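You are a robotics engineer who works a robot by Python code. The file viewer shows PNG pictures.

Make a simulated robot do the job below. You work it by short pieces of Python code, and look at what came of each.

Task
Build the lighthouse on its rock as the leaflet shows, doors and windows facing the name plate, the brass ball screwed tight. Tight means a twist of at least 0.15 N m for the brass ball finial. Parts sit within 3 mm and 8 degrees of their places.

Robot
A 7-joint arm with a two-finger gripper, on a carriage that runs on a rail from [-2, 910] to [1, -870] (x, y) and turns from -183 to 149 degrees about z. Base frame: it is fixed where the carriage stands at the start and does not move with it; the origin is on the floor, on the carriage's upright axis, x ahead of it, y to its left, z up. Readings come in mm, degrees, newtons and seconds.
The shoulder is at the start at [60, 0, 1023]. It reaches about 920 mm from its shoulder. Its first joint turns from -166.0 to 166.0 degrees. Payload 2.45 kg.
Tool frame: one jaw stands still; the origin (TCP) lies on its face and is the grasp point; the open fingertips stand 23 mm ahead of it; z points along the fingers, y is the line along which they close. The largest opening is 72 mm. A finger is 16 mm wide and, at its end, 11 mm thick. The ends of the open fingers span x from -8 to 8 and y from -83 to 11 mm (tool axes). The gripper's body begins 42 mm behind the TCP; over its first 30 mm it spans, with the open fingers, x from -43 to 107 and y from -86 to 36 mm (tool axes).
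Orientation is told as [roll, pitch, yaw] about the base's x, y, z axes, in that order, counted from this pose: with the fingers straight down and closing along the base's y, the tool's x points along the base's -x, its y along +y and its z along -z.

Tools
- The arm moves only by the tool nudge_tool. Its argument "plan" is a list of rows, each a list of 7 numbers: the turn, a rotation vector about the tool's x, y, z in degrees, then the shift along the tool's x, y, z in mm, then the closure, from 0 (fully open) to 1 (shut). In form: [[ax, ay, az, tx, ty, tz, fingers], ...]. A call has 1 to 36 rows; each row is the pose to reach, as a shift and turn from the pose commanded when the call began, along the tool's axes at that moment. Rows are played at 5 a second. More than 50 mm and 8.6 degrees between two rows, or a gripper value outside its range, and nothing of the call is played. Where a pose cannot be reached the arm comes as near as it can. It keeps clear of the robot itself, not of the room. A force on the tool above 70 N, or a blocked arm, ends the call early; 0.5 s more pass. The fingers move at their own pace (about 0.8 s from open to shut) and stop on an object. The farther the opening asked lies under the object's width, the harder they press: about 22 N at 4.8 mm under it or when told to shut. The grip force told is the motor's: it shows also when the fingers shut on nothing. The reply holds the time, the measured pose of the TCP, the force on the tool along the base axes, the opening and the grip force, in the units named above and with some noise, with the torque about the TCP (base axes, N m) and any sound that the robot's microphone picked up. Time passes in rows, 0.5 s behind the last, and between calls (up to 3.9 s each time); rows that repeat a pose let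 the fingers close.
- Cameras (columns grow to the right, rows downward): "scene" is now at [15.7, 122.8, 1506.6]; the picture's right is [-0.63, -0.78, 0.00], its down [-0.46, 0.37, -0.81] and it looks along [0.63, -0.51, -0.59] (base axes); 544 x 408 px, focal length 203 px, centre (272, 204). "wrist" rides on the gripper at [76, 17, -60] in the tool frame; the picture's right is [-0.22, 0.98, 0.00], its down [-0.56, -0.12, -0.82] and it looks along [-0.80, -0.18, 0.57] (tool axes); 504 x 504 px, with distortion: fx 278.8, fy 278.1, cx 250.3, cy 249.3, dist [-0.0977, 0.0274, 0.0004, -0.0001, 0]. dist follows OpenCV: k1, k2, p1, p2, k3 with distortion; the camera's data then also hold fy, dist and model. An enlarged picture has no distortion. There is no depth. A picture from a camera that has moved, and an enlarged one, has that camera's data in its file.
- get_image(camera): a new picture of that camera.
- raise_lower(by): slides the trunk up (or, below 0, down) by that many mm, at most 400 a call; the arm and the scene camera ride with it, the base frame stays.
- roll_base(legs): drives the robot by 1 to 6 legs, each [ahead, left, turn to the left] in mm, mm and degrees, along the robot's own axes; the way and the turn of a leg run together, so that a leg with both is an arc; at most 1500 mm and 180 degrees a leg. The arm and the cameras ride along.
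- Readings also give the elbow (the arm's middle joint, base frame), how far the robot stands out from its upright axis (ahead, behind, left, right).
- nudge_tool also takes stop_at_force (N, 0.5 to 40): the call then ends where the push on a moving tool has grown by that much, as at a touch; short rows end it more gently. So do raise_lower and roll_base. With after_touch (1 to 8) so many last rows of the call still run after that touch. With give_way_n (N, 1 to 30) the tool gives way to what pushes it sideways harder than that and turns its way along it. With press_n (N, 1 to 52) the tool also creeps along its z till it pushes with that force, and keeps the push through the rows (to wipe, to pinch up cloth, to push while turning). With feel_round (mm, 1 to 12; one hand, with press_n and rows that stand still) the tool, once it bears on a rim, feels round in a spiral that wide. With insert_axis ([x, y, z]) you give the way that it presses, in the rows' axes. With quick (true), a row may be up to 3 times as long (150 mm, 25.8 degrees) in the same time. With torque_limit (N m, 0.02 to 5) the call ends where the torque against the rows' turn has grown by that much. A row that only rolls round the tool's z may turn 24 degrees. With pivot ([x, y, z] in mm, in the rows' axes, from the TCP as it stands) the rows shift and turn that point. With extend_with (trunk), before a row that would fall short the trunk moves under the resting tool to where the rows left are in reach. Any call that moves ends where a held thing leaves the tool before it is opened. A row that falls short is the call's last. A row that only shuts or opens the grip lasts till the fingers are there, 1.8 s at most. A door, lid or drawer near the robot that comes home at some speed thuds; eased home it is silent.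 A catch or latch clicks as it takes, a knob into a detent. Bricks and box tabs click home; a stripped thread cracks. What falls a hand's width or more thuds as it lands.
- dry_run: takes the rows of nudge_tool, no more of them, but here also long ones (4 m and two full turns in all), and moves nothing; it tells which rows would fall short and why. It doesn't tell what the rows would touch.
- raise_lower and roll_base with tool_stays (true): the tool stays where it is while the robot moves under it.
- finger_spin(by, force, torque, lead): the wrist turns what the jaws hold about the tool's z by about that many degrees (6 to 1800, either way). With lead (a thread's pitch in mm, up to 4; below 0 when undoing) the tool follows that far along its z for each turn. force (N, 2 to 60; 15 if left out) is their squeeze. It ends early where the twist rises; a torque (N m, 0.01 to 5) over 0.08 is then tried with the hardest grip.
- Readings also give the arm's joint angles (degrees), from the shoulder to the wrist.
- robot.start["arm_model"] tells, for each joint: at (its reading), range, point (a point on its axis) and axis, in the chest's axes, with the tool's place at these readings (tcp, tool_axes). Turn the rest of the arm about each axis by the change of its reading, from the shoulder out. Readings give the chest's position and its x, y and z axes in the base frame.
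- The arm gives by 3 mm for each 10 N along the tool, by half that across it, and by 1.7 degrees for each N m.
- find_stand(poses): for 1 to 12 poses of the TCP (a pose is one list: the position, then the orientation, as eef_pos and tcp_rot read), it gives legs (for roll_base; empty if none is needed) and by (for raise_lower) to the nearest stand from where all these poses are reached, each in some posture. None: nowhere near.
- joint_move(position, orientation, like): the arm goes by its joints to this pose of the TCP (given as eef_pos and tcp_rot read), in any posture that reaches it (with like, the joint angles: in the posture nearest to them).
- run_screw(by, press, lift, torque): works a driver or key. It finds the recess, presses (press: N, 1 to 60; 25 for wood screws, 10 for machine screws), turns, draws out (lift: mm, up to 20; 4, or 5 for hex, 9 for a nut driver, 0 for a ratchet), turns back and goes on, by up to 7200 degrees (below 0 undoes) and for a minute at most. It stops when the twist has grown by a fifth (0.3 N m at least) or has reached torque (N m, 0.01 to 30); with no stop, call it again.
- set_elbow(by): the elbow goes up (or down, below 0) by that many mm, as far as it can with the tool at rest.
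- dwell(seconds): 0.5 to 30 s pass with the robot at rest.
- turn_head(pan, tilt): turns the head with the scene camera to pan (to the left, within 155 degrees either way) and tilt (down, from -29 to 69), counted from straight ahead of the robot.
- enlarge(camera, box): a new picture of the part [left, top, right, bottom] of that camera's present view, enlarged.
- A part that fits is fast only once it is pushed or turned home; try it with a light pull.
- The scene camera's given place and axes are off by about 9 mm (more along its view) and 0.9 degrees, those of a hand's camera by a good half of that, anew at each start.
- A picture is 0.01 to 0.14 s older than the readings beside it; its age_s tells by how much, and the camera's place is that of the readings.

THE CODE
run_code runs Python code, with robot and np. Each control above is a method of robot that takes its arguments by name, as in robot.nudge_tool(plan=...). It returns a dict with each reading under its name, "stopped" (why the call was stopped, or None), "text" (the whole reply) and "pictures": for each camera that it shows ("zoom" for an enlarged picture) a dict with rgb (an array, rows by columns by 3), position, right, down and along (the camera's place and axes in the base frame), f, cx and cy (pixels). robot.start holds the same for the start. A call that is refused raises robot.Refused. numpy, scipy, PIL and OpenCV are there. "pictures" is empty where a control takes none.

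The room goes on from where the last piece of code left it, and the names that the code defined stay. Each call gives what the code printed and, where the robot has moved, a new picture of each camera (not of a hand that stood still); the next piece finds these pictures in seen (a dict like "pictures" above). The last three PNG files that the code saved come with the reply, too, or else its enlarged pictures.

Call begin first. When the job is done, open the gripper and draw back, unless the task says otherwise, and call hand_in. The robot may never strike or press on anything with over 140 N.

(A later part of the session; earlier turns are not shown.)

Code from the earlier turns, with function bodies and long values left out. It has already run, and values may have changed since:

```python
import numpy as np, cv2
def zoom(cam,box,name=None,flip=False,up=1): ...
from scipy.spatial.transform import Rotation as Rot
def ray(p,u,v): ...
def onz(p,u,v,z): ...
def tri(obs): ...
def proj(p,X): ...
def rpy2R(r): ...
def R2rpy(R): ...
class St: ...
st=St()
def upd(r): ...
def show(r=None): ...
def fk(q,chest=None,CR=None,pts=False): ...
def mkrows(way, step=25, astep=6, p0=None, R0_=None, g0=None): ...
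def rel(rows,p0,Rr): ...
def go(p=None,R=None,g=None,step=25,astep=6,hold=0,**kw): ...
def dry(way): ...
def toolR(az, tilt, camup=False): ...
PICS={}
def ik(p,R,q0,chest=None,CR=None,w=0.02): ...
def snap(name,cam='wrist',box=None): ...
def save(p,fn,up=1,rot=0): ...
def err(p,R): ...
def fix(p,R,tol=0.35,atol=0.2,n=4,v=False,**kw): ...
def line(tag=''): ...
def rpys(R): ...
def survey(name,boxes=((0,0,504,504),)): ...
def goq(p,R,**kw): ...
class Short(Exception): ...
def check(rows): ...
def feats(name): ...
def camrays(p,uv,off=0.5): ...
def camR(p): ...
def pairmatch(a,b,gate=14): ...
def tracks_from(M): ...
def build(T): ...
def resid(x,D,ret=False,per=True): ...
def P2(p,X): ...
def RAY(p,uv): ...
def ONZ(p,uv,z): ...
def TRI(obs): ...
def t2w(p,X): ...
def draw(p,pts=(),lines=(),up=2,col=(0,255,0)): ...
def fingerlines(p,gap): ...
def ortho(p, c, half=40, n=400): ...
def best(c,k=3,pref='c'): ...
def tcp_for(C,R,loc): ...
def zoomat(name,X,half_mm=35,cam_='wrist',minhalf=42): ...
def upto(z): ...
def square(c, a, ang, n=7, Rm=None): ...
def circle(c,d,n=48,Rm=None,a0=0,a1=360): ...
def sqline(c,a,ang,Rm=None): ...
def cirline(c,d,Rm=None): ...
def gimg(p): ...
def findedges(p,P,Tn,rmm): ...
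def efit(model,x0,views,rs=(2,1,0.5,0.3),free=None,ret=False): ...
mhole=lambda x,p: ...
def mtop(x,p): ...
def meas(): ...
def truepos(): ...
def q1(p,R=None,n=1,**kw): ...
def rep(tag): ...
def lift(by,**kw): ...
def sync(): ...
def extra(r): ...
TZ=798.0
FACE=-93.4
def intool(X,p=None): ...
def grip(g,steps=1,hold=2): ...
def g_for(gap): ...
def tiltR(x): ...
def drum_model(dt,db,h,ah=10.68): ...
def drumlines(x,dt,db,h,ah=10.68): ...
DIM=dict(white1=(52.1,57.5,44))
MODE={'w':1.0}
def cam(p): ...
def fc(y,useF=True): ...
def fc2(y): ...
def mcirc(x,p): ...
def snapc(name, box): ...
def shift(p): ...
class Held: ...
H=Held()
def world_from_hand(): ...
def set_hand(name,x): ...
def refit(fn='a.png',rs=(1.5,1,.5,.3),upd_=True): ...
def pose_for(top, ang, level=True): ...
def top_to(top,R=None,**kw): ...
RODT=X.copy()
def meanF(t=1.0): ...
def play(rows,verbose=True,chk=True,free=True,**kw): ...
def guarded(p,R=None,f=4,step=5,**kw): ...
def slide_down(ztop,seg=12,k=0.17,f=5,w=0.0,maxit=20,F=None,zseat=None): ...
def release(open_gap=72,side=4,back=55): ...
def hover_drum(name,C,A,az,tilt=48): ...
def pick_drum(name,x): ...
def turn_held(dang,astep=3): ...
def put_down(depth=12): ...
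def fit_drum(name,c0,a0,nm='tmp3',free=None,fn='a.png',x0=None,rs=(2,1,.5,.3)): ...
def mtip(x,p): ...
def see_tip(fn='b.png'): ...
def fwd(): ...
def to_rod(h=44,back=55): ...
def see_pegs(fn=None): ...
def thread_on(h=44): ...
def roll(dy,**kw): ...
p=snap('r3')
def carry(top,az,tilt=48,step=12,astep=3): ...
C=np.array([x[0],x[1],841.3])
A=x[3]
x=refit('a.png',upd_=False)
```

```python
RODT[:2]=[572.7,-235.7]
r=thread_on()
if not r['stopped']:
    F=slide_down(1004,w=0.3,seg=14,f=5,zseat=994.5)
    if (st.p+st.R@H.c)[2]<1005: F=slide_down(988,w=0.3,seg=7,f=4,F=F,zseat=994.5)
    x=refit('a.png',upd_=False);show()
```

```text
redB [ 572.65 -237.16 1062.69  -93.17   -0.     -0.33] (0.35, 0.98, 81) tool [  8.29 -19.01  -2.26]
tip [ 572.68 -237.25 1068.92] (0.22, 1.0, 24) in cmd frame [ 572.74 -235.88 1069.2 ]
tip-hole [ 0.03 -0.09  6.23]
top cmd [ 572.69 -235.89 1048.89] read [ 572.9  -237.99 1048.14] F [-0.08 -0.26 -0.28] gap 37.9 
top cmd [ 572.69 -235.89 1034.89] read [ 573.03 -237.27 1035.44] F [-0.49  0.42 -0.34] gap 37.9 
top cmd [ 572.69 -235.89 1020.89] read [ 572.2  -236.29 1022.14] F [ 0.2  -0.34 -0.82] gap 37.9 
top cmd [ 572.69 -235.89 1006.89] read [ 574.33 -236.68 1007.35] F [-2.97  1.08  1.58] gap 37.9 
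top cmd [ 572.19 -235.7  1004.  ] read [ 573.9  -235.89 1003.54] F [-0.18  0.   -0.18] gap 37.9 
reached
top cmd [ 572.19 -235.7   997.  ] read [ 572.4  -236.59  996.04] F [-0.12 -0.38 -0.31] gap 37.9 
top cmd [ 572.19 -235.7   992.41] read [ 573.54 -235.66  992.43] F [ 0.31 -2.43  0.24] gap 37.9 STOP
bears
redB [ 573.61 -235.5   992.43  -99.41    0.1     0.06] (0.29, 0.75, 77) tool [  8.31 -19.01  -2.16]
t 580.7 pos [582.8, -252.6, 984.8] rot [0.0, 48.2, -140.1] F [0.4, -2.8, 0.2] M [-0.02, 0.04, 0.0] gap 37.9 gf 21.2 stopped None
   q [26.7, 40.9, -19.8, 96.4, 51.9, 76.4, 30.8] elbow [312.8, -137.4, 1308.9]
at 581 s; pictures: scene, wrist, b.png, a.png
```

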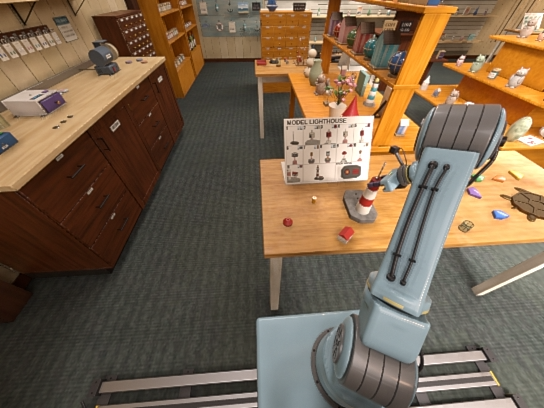

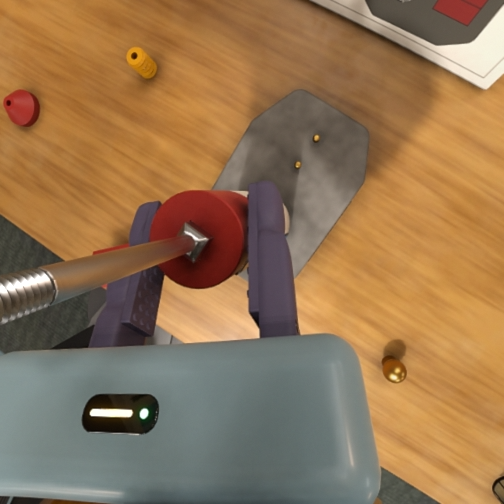

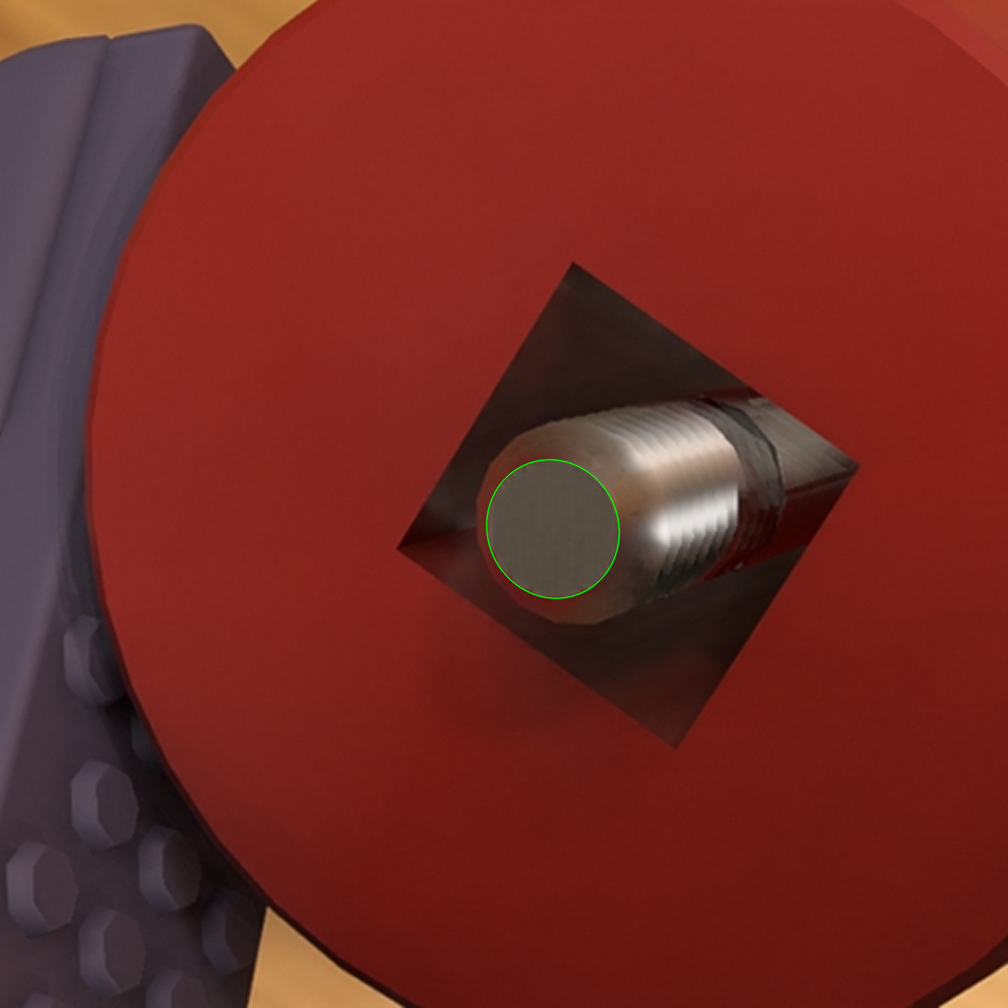

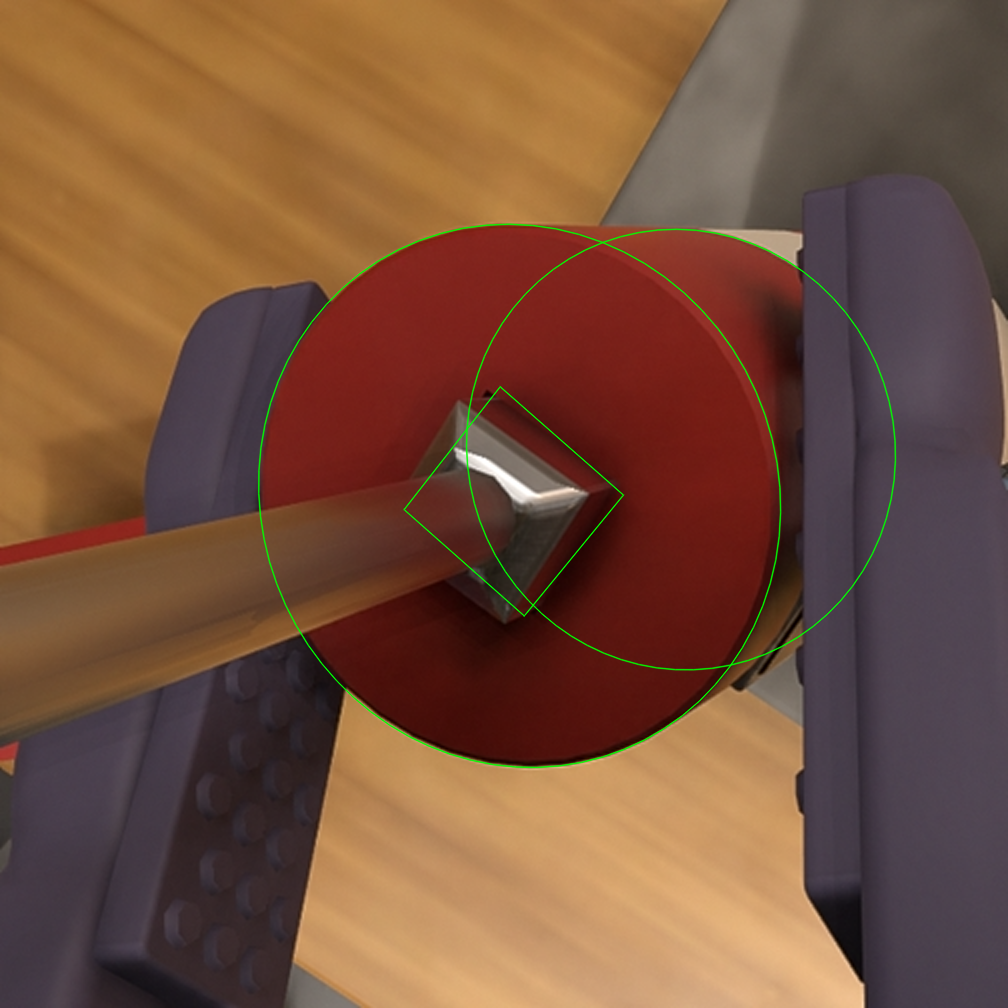

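```python
release(open_gap=54);show()
p=snap('r4');save(p,'b.png',2)
MODE['w']=0.5
gv=[PICS[k] for k in('g0_0','g1_0','g2_0')]
hc,e=TRI([(gv[0],537/2,268/2),(gv[1],567/2,535/2),(gv[2],(1574-1008)/2,528/2)]);print('hole',hc,e)
for p in gv:
    print('hole',efit(mcirc,[*hc,7],[p],free=[0,1,3],rs=(1,.5,.3)),'boss',efit(mcirc,[*hc,26],[p],free=[0,1,3],rs=(1.5,.5,.3)))
def mgal(x,p):
    c=np.array(x[:3]);a=circle(c,x[3],n=16);b=circle(c,x[4],n=24);d=circle(c+[0,0,x[5]],x[6],n=48)
    return np.r_[a[0],b[0],d[0]],np.r_[a[1],b[1],d[1]]
for p in gv[1:]:
  for h in(5,7,9):
    xg,q=efit(mgal,[*hc,7,25.5,h,54],[p],free=[0,1,3,4,5,6],rs=(1.5,1,.5,.3));print(xg,q)
c=xg[:3]
save(draw(gv[2],lines=[cirline(c,xg[3]),cirline(c,xg[4]),cirline(c+[0,0,xg[5]],xg[6]),cirline([c[0],c[1],TZ],xg[6])]),'a.png')
MODE['w']=1.0
```

```text
grip 0.25 gap 54.4 gf 0.0 F [0.0, -3.0, -0.3] mean force: [0.87, -2.92, 0.0]
t 585.8 pos [553.2, -283.5, 1023.2] rot [0.1, 48.2, -140.1] F [-0.4, -0.6, -1.0] M [0.02, 0.01, -0.04] gap 54.4 gf 0.1 stopped None
   q [30.6, 37.6, -20.8, 95.2, 45.2, 81.9, 31.0] elbow [290.5, -147.6, 1323.0]
hole [ 726.31 -705.27  812.15] [0.53, 0.44, 0.44]
hole (array([ 725.95, -704.72,  812.15,    7.21]), (0.25, 1.0, 32)) boss (array([ 725.88, -704.84,  812.15,   26.06]), (0.29, 0.94, 32))
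hole (array([ 726.24, -705.72,  812.15,    7.16]), (0.24, 0.94, 32)) boss (array([ 726.25, -705.74,  812.15,   26.19]), (0.21, 0.97, 32))
hole (array([ 726.61, -705.38,  812.15,    7.07]), (0.03, 1.0, 32)) boss (array([ 726.65, -705.59,  812.15,   26.12]), (0.22, 1.0, 32))
[ 726.25 -705.72  812.15    7.15   26.2     2.35   56.1 ] (0.39, 0.71, 80)
[ 726.26 -705.69  812.15    7.16   26.21    7.33   55.47] (0.24, 0.9, 84)
[ 726.26 -705.69  812.15    7.16   26.21    7.32   55.47] (0.23, 0.9, 84)
[ 726.63 -705.54  812.15    7.1    26.14    5.11   53.63] (0.5, 0.82, 83)
[ 726.65 -705.53  812.15    7.11   26.12    8.01   55.42] (0.25, 0.93, 88)
[ 726.65 -705.53  812.15    7.12   26.12    8.     55.42] (0.25, 0.93, 88)
at 586 s; pictures: scene, wrist, b.png, a.png
```

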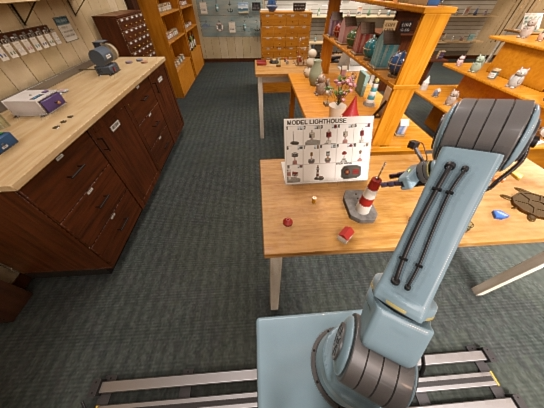

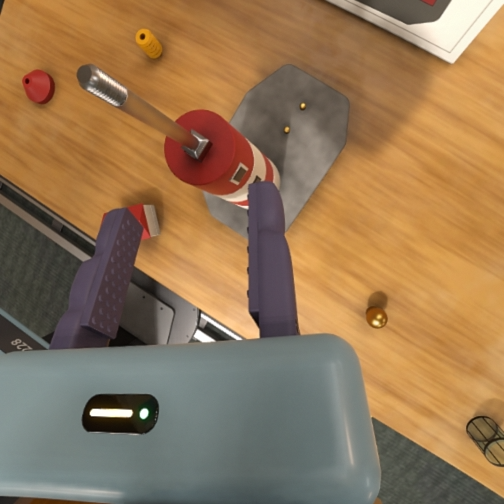

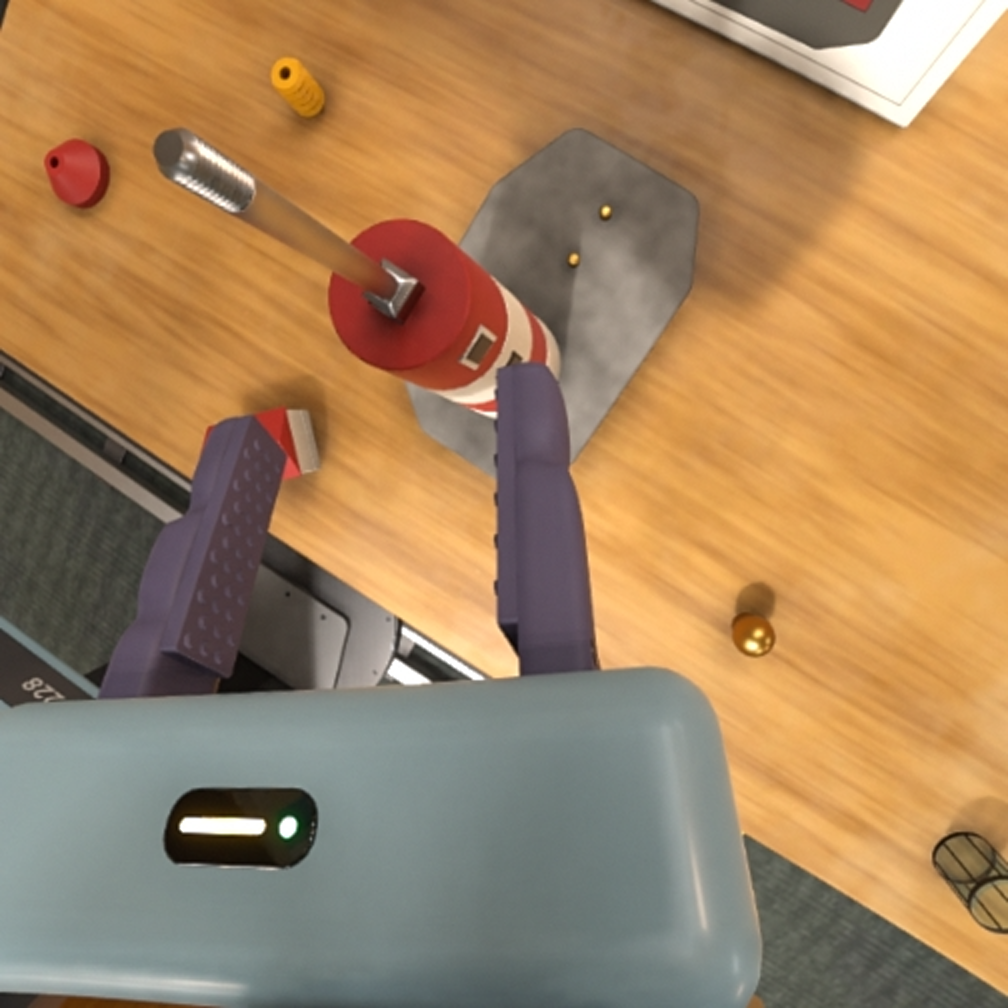

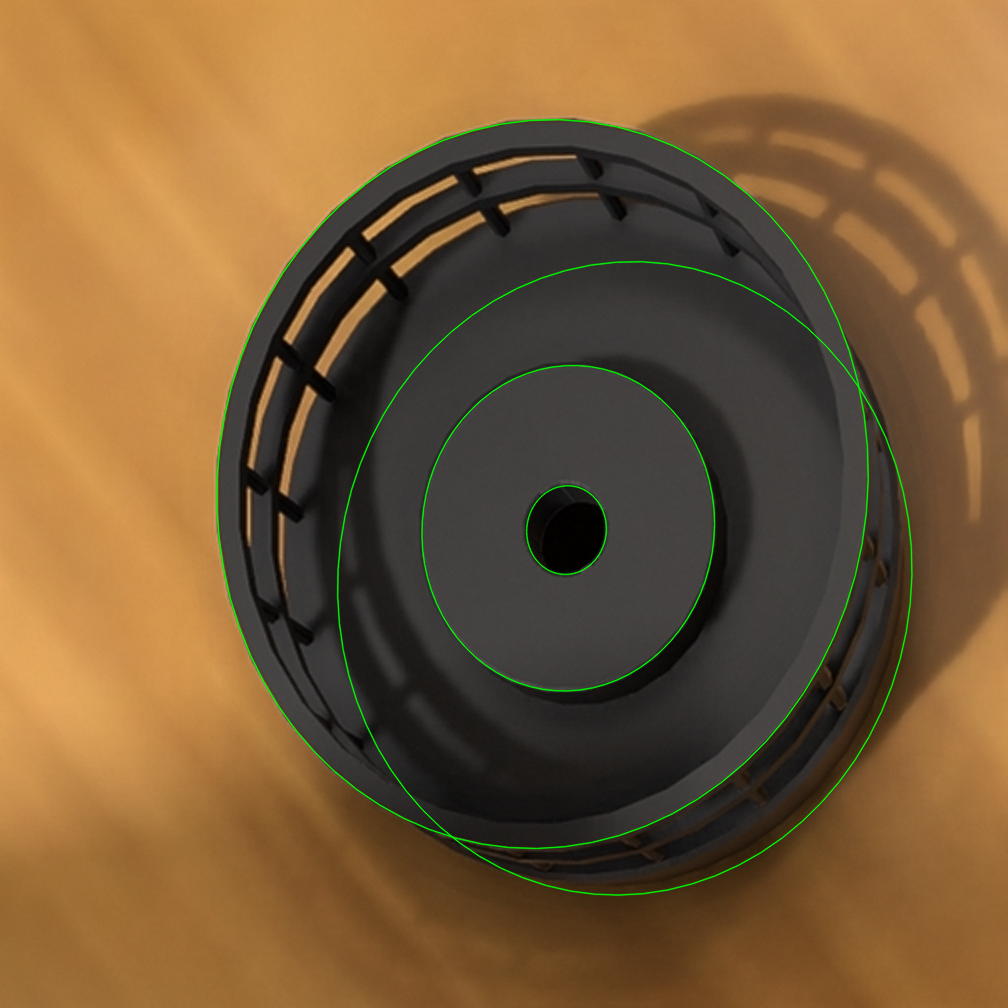

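```python
TZ=799.3
goq(st.p+[-30,-40,0],st.R,g=0)
roll(-480)
GALC=np.array([726.3,-705.4,812.0])
GD=dict(hole=7.12,boss=26.15,h=7.8,od=55.45)
def mgal2(x,p):
    Rm=Rot.from_rotvec(np.radians([x[3],x[4],0])).as_matrix()
    c=np.array(x[:3]);a=circle(c,GD['hole'],n=16,Rm=Rm);b=circle(c,GD['boss'],n=24,Rm=Rm);d=circle(c+Rm[:,2]*GD['h'],GD['od'],n=48,Rm=Rm)
    return np.r_[a[0],b[0],d[0]],np.r_[a[1],b[1],d[1]]
def gallines(x):
    Rm=Rot.from_rotvec(np.radians([x[3],x[4],0])).as_matrix();c=np.array(x[:3])
    return [cirline(c,GD['hole'],Rm),cirline(c,GD['boss'],Rm),cirline(c+Rm[:,2]*GD['h'],GD['od'],Rm)]
def fit_gen(model,lines,c0,half,free=(0,1,2),fn='a.png',rs=(2.5,1.5,.5,.3),multi=True,extra0=(0,0)):
    p=zoomat('tmp3',c0,half);bestx=None
    for d in ([[0,0,0],[1.5,0,0],[-1.5,0,0],[0,1.5,0],[0,-1.5,0]] if multi else [[0,0,0]]):
        try: x,q=efit(model,[*(np.array(c0)+d),*extra0],[p],rs=rs,free=list(free))
        except Exception as e: continue
        if bestx is None or q[1]*q[2]-q[0]*20>bestx[1][1]*bestx[1][2]-bestx[1][0]*20: bestx=(x,q)
    x,q=bestx;print('fit',x,q,'tool',intool(x[:3]))
    if fn: save(draw(p,lines=lines(x)),fn)
    return x
R=toolR(25,48,True)
goq(tcp_for(GALC+[0,0,150],R,[0,-36,13]),R,step=20)
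goq(tcp_for(GALC+[0,0,45],R,[0,-36,13]),R,step=15);show()
x=fit_gen(mgal2,gallines,GALC,38)
upd(robot.turn_head(pan=-5,tilt=48));p=snap('s5','scene')
```

```text
None  [2.8, -472.1, 0.8] [0.5, -472.9, 1023.8] [[0.9999, 0.0154, 0.0], [-0.0154, 0.9999, 0.0002], [0.0, -0.0002, 1.0]]
t 589.9 pos [525.0, -796.1, 1024.2] rot [0.2, 48.2, -139.8] F [-0.9, -0.4, -0.1] M [0.0, 0.01, 0.0] gap 71.8 gf 0.0 stopped None
   q [35.9, 38.6, -20.7, 93.2, 41.0, 86.4, 27.8] elbow [284.7, -643.4, 1318.9]
t 595.5 pos [732.1, -739.0, 863.1] rot [0.4, 48.0, -154.7] F [-0.5, 0.8, 0.8] M [0.02, 0.02, 0.01] gap 71.8 gf 0.0 stopped None
   q [21.2, 63.6, -19.8, 71.6, 71.8, 59.8, 49.3] elbow [410.2, -616.3, 1173.9]
fit [ 726.76 -704.94  811.92    0.      0.  ] (0.26, 0.87, 83) tool [-31.52 -33.36  41.24]
at 597 s; pictures: scene, wrist, a.png
```

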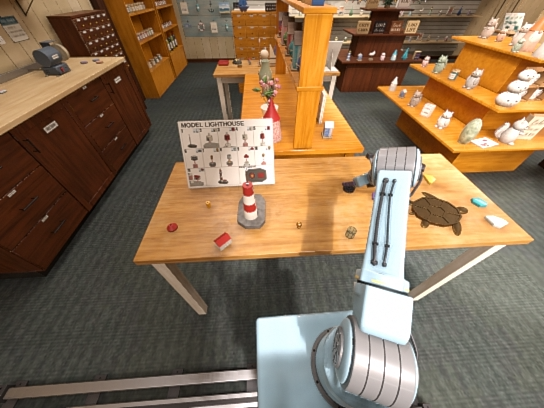

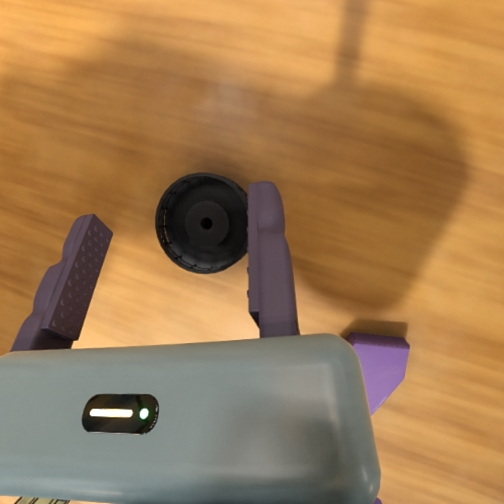

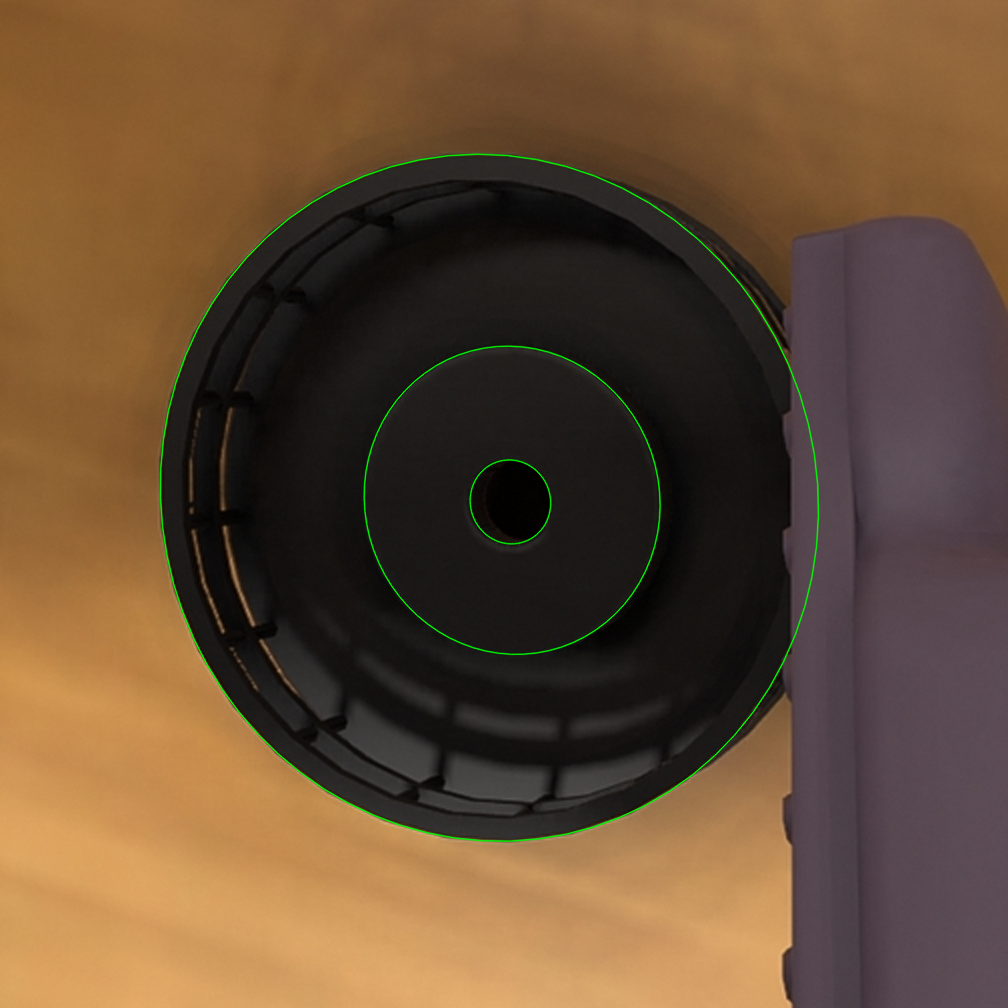

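```python
GALC=np.array([726.6,-705.1,812.0]);G=GALC+[0,0,3.8]
rr=guarded(tcp_for(G,R,[0,-33.5,13]),R,f=3,step=4);show()
x=fit_gen(mgal2,gallines,GALC,38,fn=None)
d=intool(x[:3]+[0,0,3.8])-[0,-29.2,13];print('adjust',d)
guarded(st.p+R@d,R,step=2,f=3)
x=fit_gen(mgal2,gallines,GALC,38,fn=None)
grip(g_for(59),hold=2);grip(g_for(52),hold=4)
q1(st.p+[0,0,3],n=2);q1(st.p+[0,0,3],n=2)
c0=t2w(dict(tp=st.mp,tR=st.mR),[0,-27.6,13])[0]-[0,0,3.8]
x=fit_gen(mgal2,gallines,c0,38);show()
x2=fit_gen(mgal2,gallines,x[:3],38,free=range(5),fn='b.png',rs=(1,.5,.3),multi=False)
```

```text
t 599.1 pos [732.1, -740.7, 825.6] rot [-0.4, 48.2, -155.2] F [-0.6, -0.4, 0.1] M [0.01, 0.04, 0.02] gap 71.8 gf 0.0 stopped None
   q [21.4, 67.8, -19.9, 70.0, 75.1, 59.9, 46.4] elbow [420.0, -621.1, 1144.6]
fit [ 725.9  -706.4   813.55    0.      0.  ] (0.37, 0.82, 88) tool [ -3.15 -33.63  14.8 ]
adjust [-0.32 -4.45 -0.73]
fit [ 726.78 -703.97  812.35    0.      0.  ] (0.3, 0.9, 88) tool [ -2.91 -28.73  15.77]
grip 0.18055555555555558 gap 58.7 gf 0.1 F [0.1, 1.1, -0.4] mean force: [0.04, 0.16, 0.0]
grip 0.2777777777777778 gap 55.6 gf 18.8 F [0.2, 0.2, 0.0] mean force: [-0.14, -0.2, -0.12]
fit [ 726.95 -706.29  819.68    0.      0.  ] (0.46, 0.88, 88) tool [ -3.06 -28.11  15.7 ]
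t 604.1 pos [730.2, -735.9, 832.3] rot [-0.4, 48.2, -155.1] F [-0.6, -0.5, -0.6] M [0.0, -0.01, 0.02] gap 55.6 gf 18.9 stopped None
   q [21.0, 66.5, -19.8, 71.7, 75.3, 59.6, 46.0] elbow [420.1, -619.4, 1152.5]
fit [ 726.92 -706.2   819.52    0.25    1.16] (0.31, 0.82, 88) tool [ -3.17 -28.2   15.82]
at 604 s; pictures: scene, wrist, a.png, b.png
```

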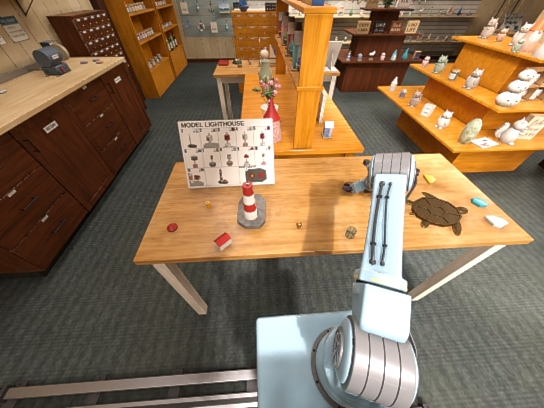

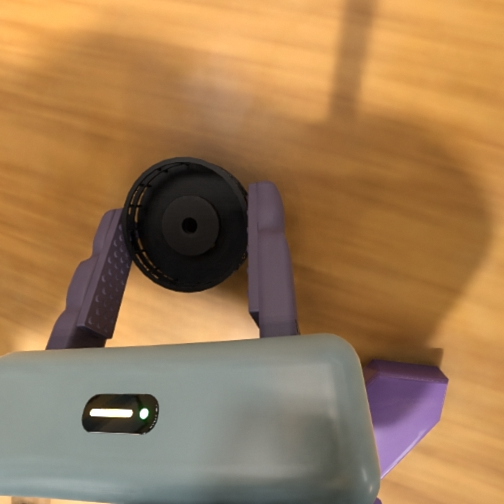

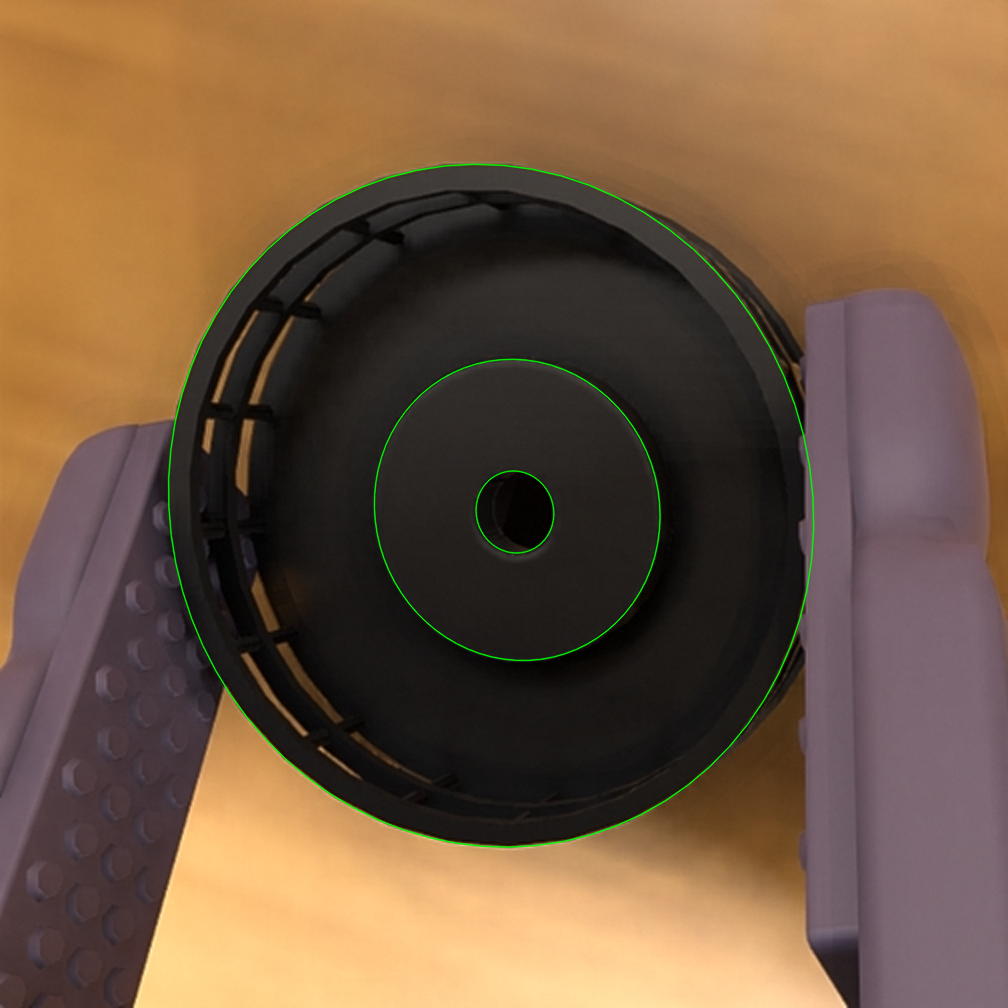

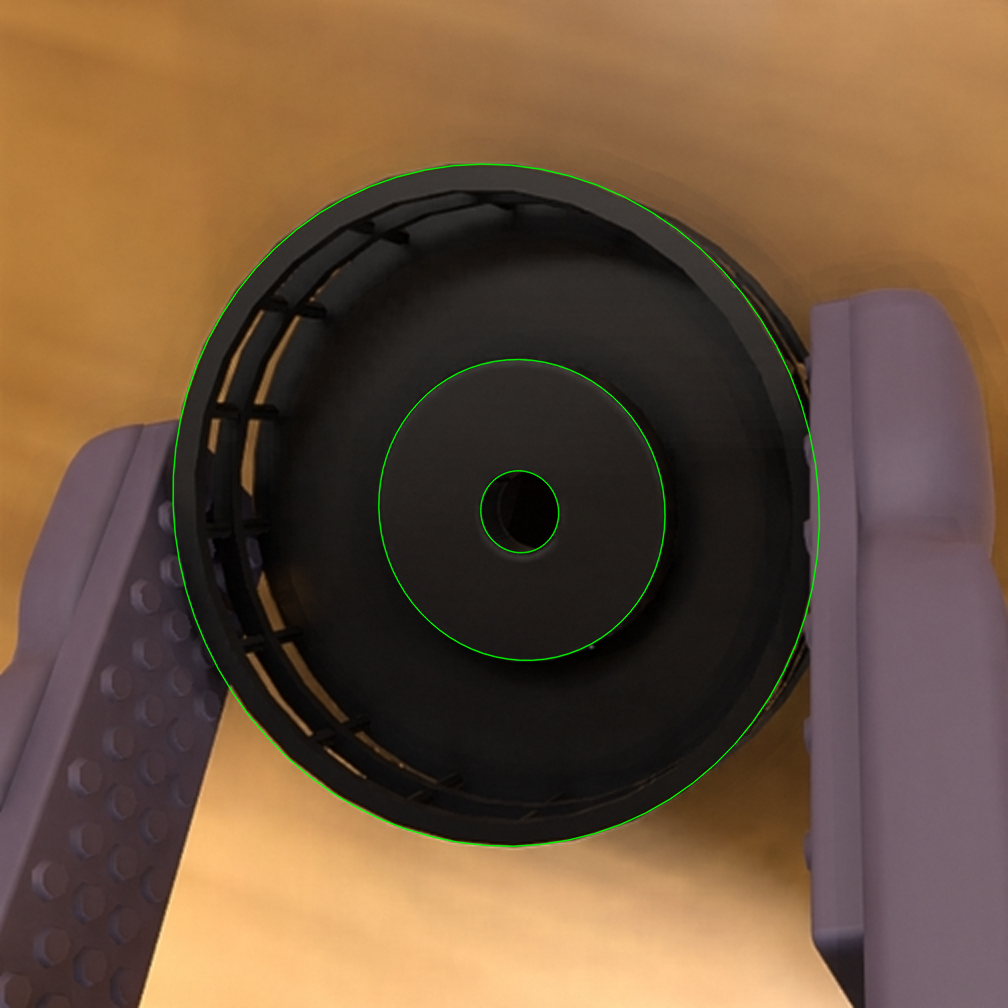

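```python
H.c=np.array([-3.0,-27.9,15.7]);H.name='gal';H.R=st.mR.T.copy()
carry([726,-705,900],25);carry([600,-450,1100],65);
def tip_survey(back=48,zs=(15,8,18,12)):
    T=[]
    for dz in zs:
        goq(top_to([*(RODT-fwd()*back)[:2],RODT[2]+dz]),st.R,step=12)
        t=see_tip();T.append(t+(st.mp-st.p))
    T=np.array(T);print(T.mean(0),T.std(0));return T
carry([*(RODT-fwd()*52)[:2],1100],65)
T=tip_survey(52)
x=fit_gen(mgal2,gallines,st.mp+st.mR@H.c,38,multi=False,rs=(1,.5,.3));show()
```

```text
tip [ 572.83 -235.52 1068.92] (0.18, 0.83, 24) in cmd frame [ 573.03 -234.62 1067.21]
tip [ 572.6  -235.96 1068.92] (0.23, 0.92, 24) in cmd frame [ 572.53 -236.02 1068.53]
tip [ 571.5  -235.62 1068.92] (0.15, 0.96, 24) in cmd frame [ 573.02 -235.78 1067.74]
tip [ 573.19 -236.06 1068.92] (0.16, 0.88, 24) in cmd frame [ 572.86 -236.04 1068.71]
[ 572.53 -235.79 1068.92] [0.63 0.22 0.  ]
fit [ 550.72 -282.79 1080.84    0.      0.  ] (0.48, 0.83, 88) tool [ -3.22 -28.25  15.89]
t 618.5 pos [572.3, -303.4, 1093.9] rot [0.0, 47.8, -114.9] F [-0.4, 0.4, -1.5] M [0.0, -0.07, -0.02] gap 55.6 gf 18.8 stopped None
   q [-14.1, 21.2, -11.7, 108.0, 54.9, 56.0, 56.3] elbow [234.9, -431.3, 1388.1]
at 618 s; pictures: scene, wrist, b.png, a.png
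```

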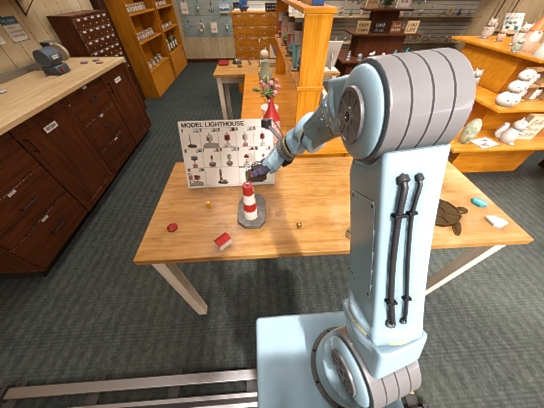

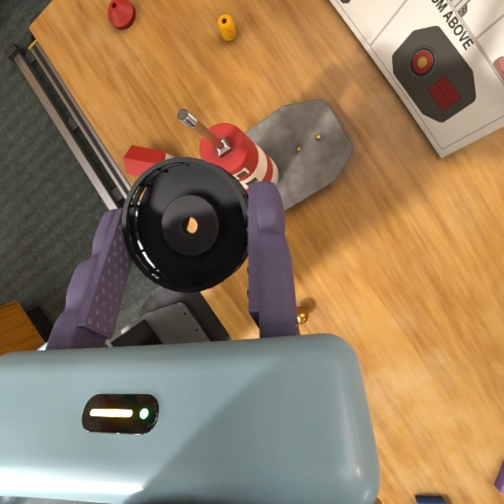

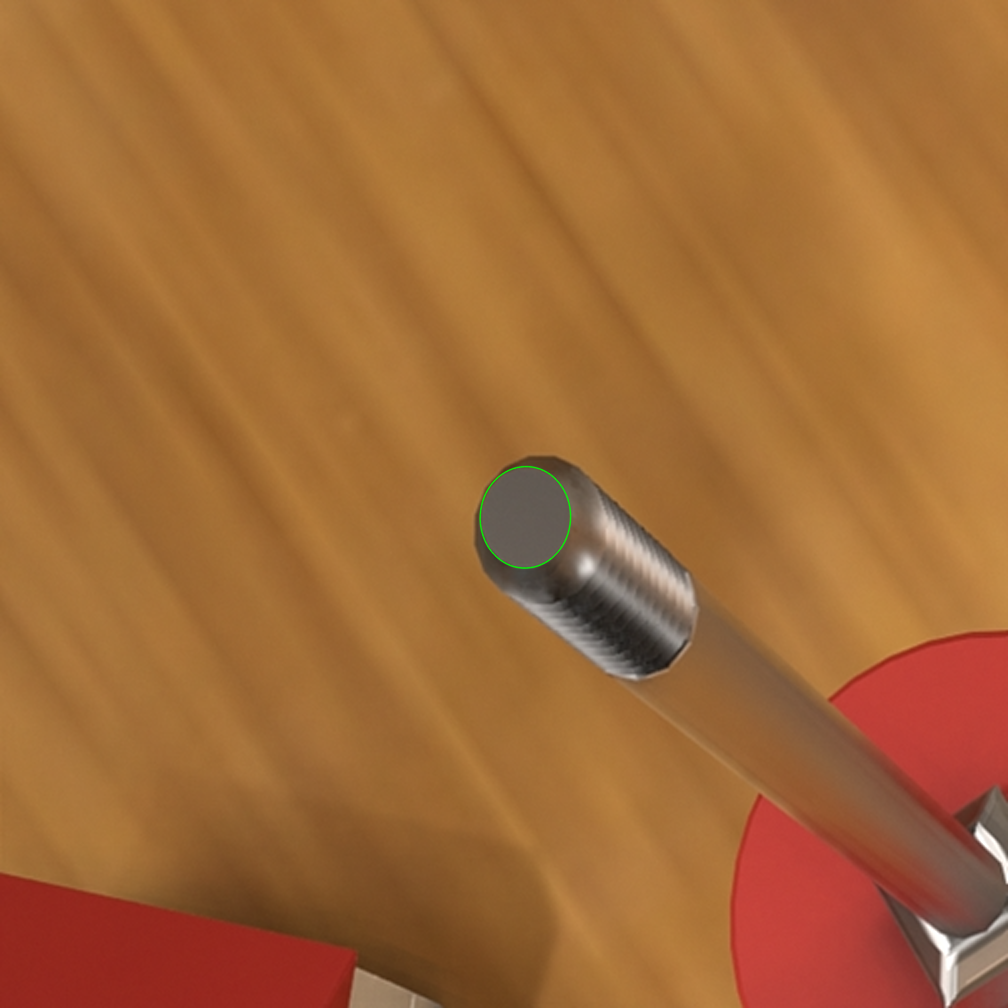

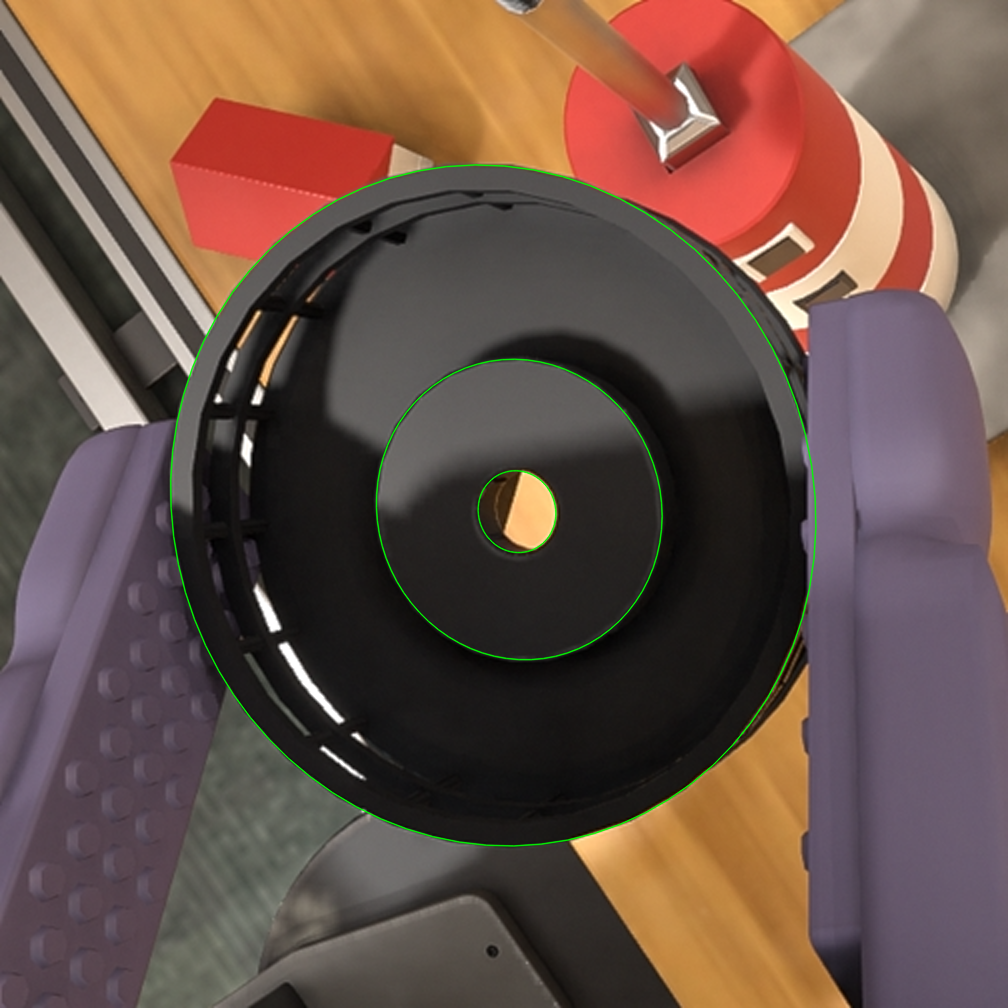

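```python
p=zoomat('gh',x[:3],5,minhalf=20);im=p['rgb'];save(p,'a.png',2)
save((255*(im/255.)**0.45).astype(np.uint8),'b.png',2)
XG=x.copy()
```

```text
at 618 s; pictures: a.png, b.png
```

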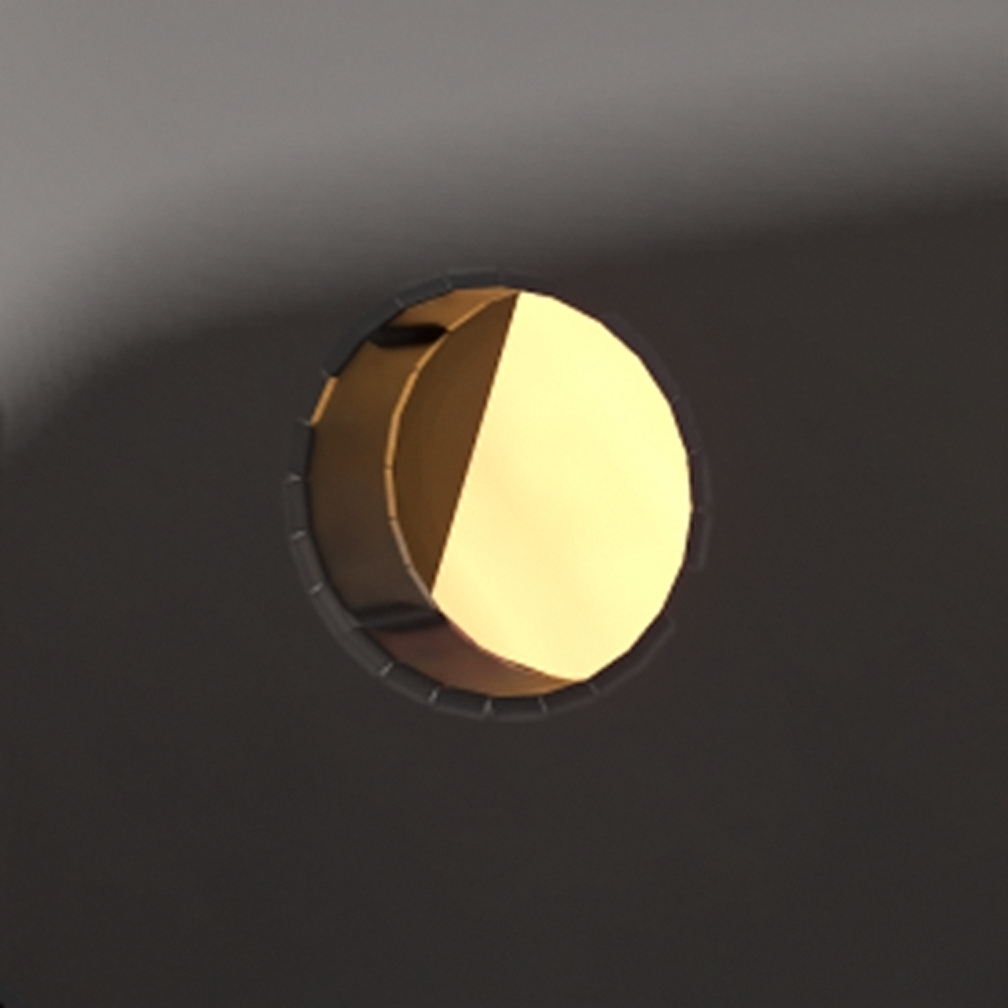

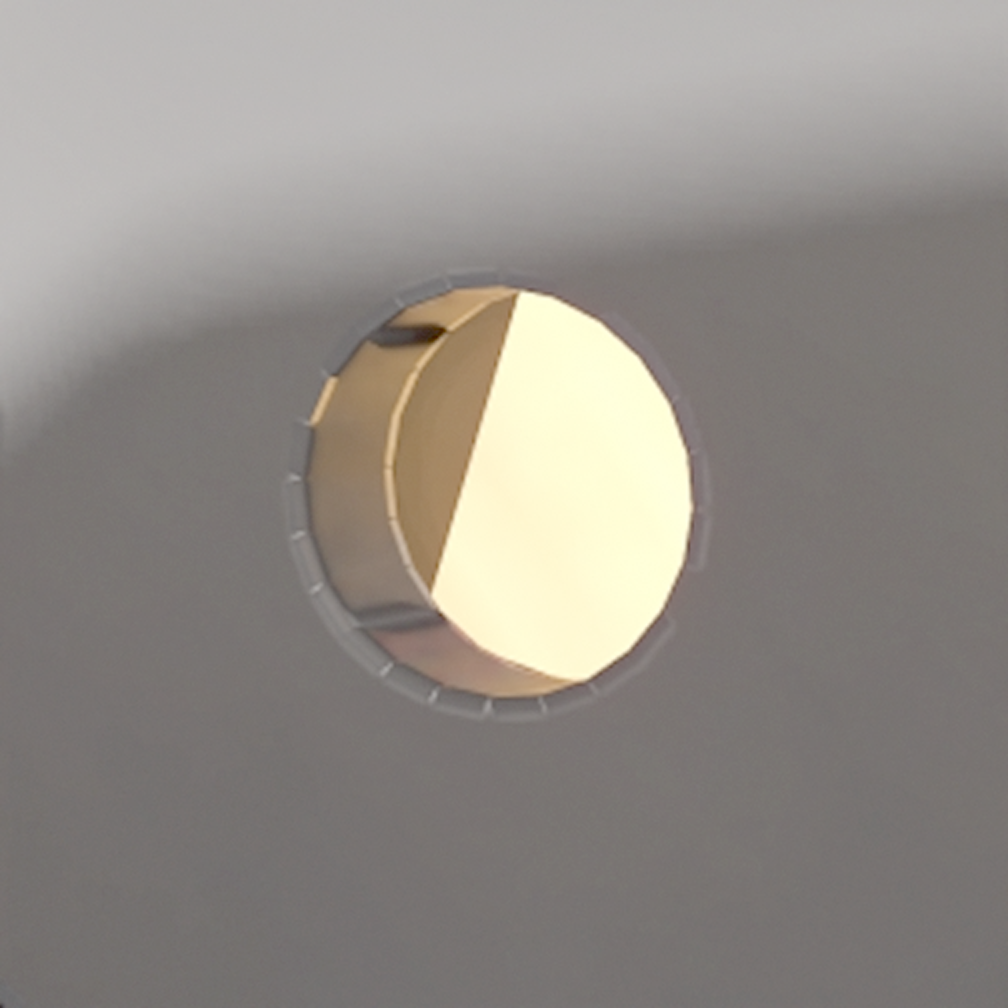

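```python
c=XG[:3]
for dz in (9,10,11,12,13):
    Q=ONZ(p,np.array([(521,292),(433,597)])/2,c[2]-dz);d=Q[1]-Q[0];a=np.degrees(np.arctan2(d[1],d[0]));n=np.array([-d[1],d[0]])/np.linalg.norm(d[:2])
    print(dz,a,a%90,(Q[0]-c)[:2]@n)
o,_=cam(p);print(o-c)
```

```text
9 -142.50903794533278 37.49096205466722 -3.815744331119305
10 -142.50903794533275 37.49096205466725 -4.175866905798492
11 -142.5090379453323 37.490962054667705 -4.535989480477711
12 -142.50903794533227 37.49096205466773 -4.896112055156899
13 -142.5090379453327 37.49096205466731 -5.256234629836099
[ 41.57 -19.37 114.53]
at 618 s; pictures: none, as the robot has not moved
```

```python
top=st.p+st.R@H.c
goq(st.p+[0,0,30],st.R,step=12)
turn_held(49.1);show()
goq(top_to([*(RODT-fwd()*52)[:2],1110]),st.R,step=12)
T=tip_survey(52)
x=fit_gen(mgal2,gallines,st.mp+st.mR@H.c,38,multi=False,rs=(1,.5,.3));show()
p=zoomat('gh',x[:3],5,minhalf=20);save(p,'c.png',2)
```

```text
t 623.1 pos [580.6, -280.4, 1125.6] rot [0.3, 48.3, -66.0] F [0.0, 0.3, -0.6] M [0.01, -0.01, 0.04] gap 55.6 gf 18.7 stopped None
   q [-4.5, 35.0, 2.2, 77.3, 11.8, 104.5, 29.9] elbow [326.2, -445.9, 1333.8]
tip [ 571.89 -236.11 1068.92] (0.24, 1.0, 24) in cmd frame [ 572.14 -236.96 1068.46]
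tip [ 572.69 -236.14 1068.92] (0.03, 1.0, 24) in cmd frame [ 572.59 -236.46 1068.55]
tip [ 572.94 -234.84 1068.92] (0.27, 1.0, 24) in cmd frame [ 572.04 -236.22 1067.76]
tip [ 572.34 -237.37 1068.92] (0.15, 1.0, 24) in cmd frame [ 571.71 -235.67 1069.25]
[ 572.47 -236.12 1068.92] [0.39 0.9  0.  ]
fit [ 594.15 -285.4  1080.21    0.      0.  ] (0.43, 0.82, 88) tool [ -3.24 -28.27  15.95]
t 627.2 pos [623.9, -282.7, 1093.3] rot [0.2, 48.3, -65.6] F [0.1, -0.1, -0.8] M [0.06, -0.02, -0.03] gap 55.6 gf 18.6 stopped None
   q [-3.9, 43.3, 2.7, 67.5, 9.8, 106.8, 29.5] elbow [366.6, -445.0, 1290.7]
at 627 s; pictures: scene, wrist, b.png, a.png, c.png
```

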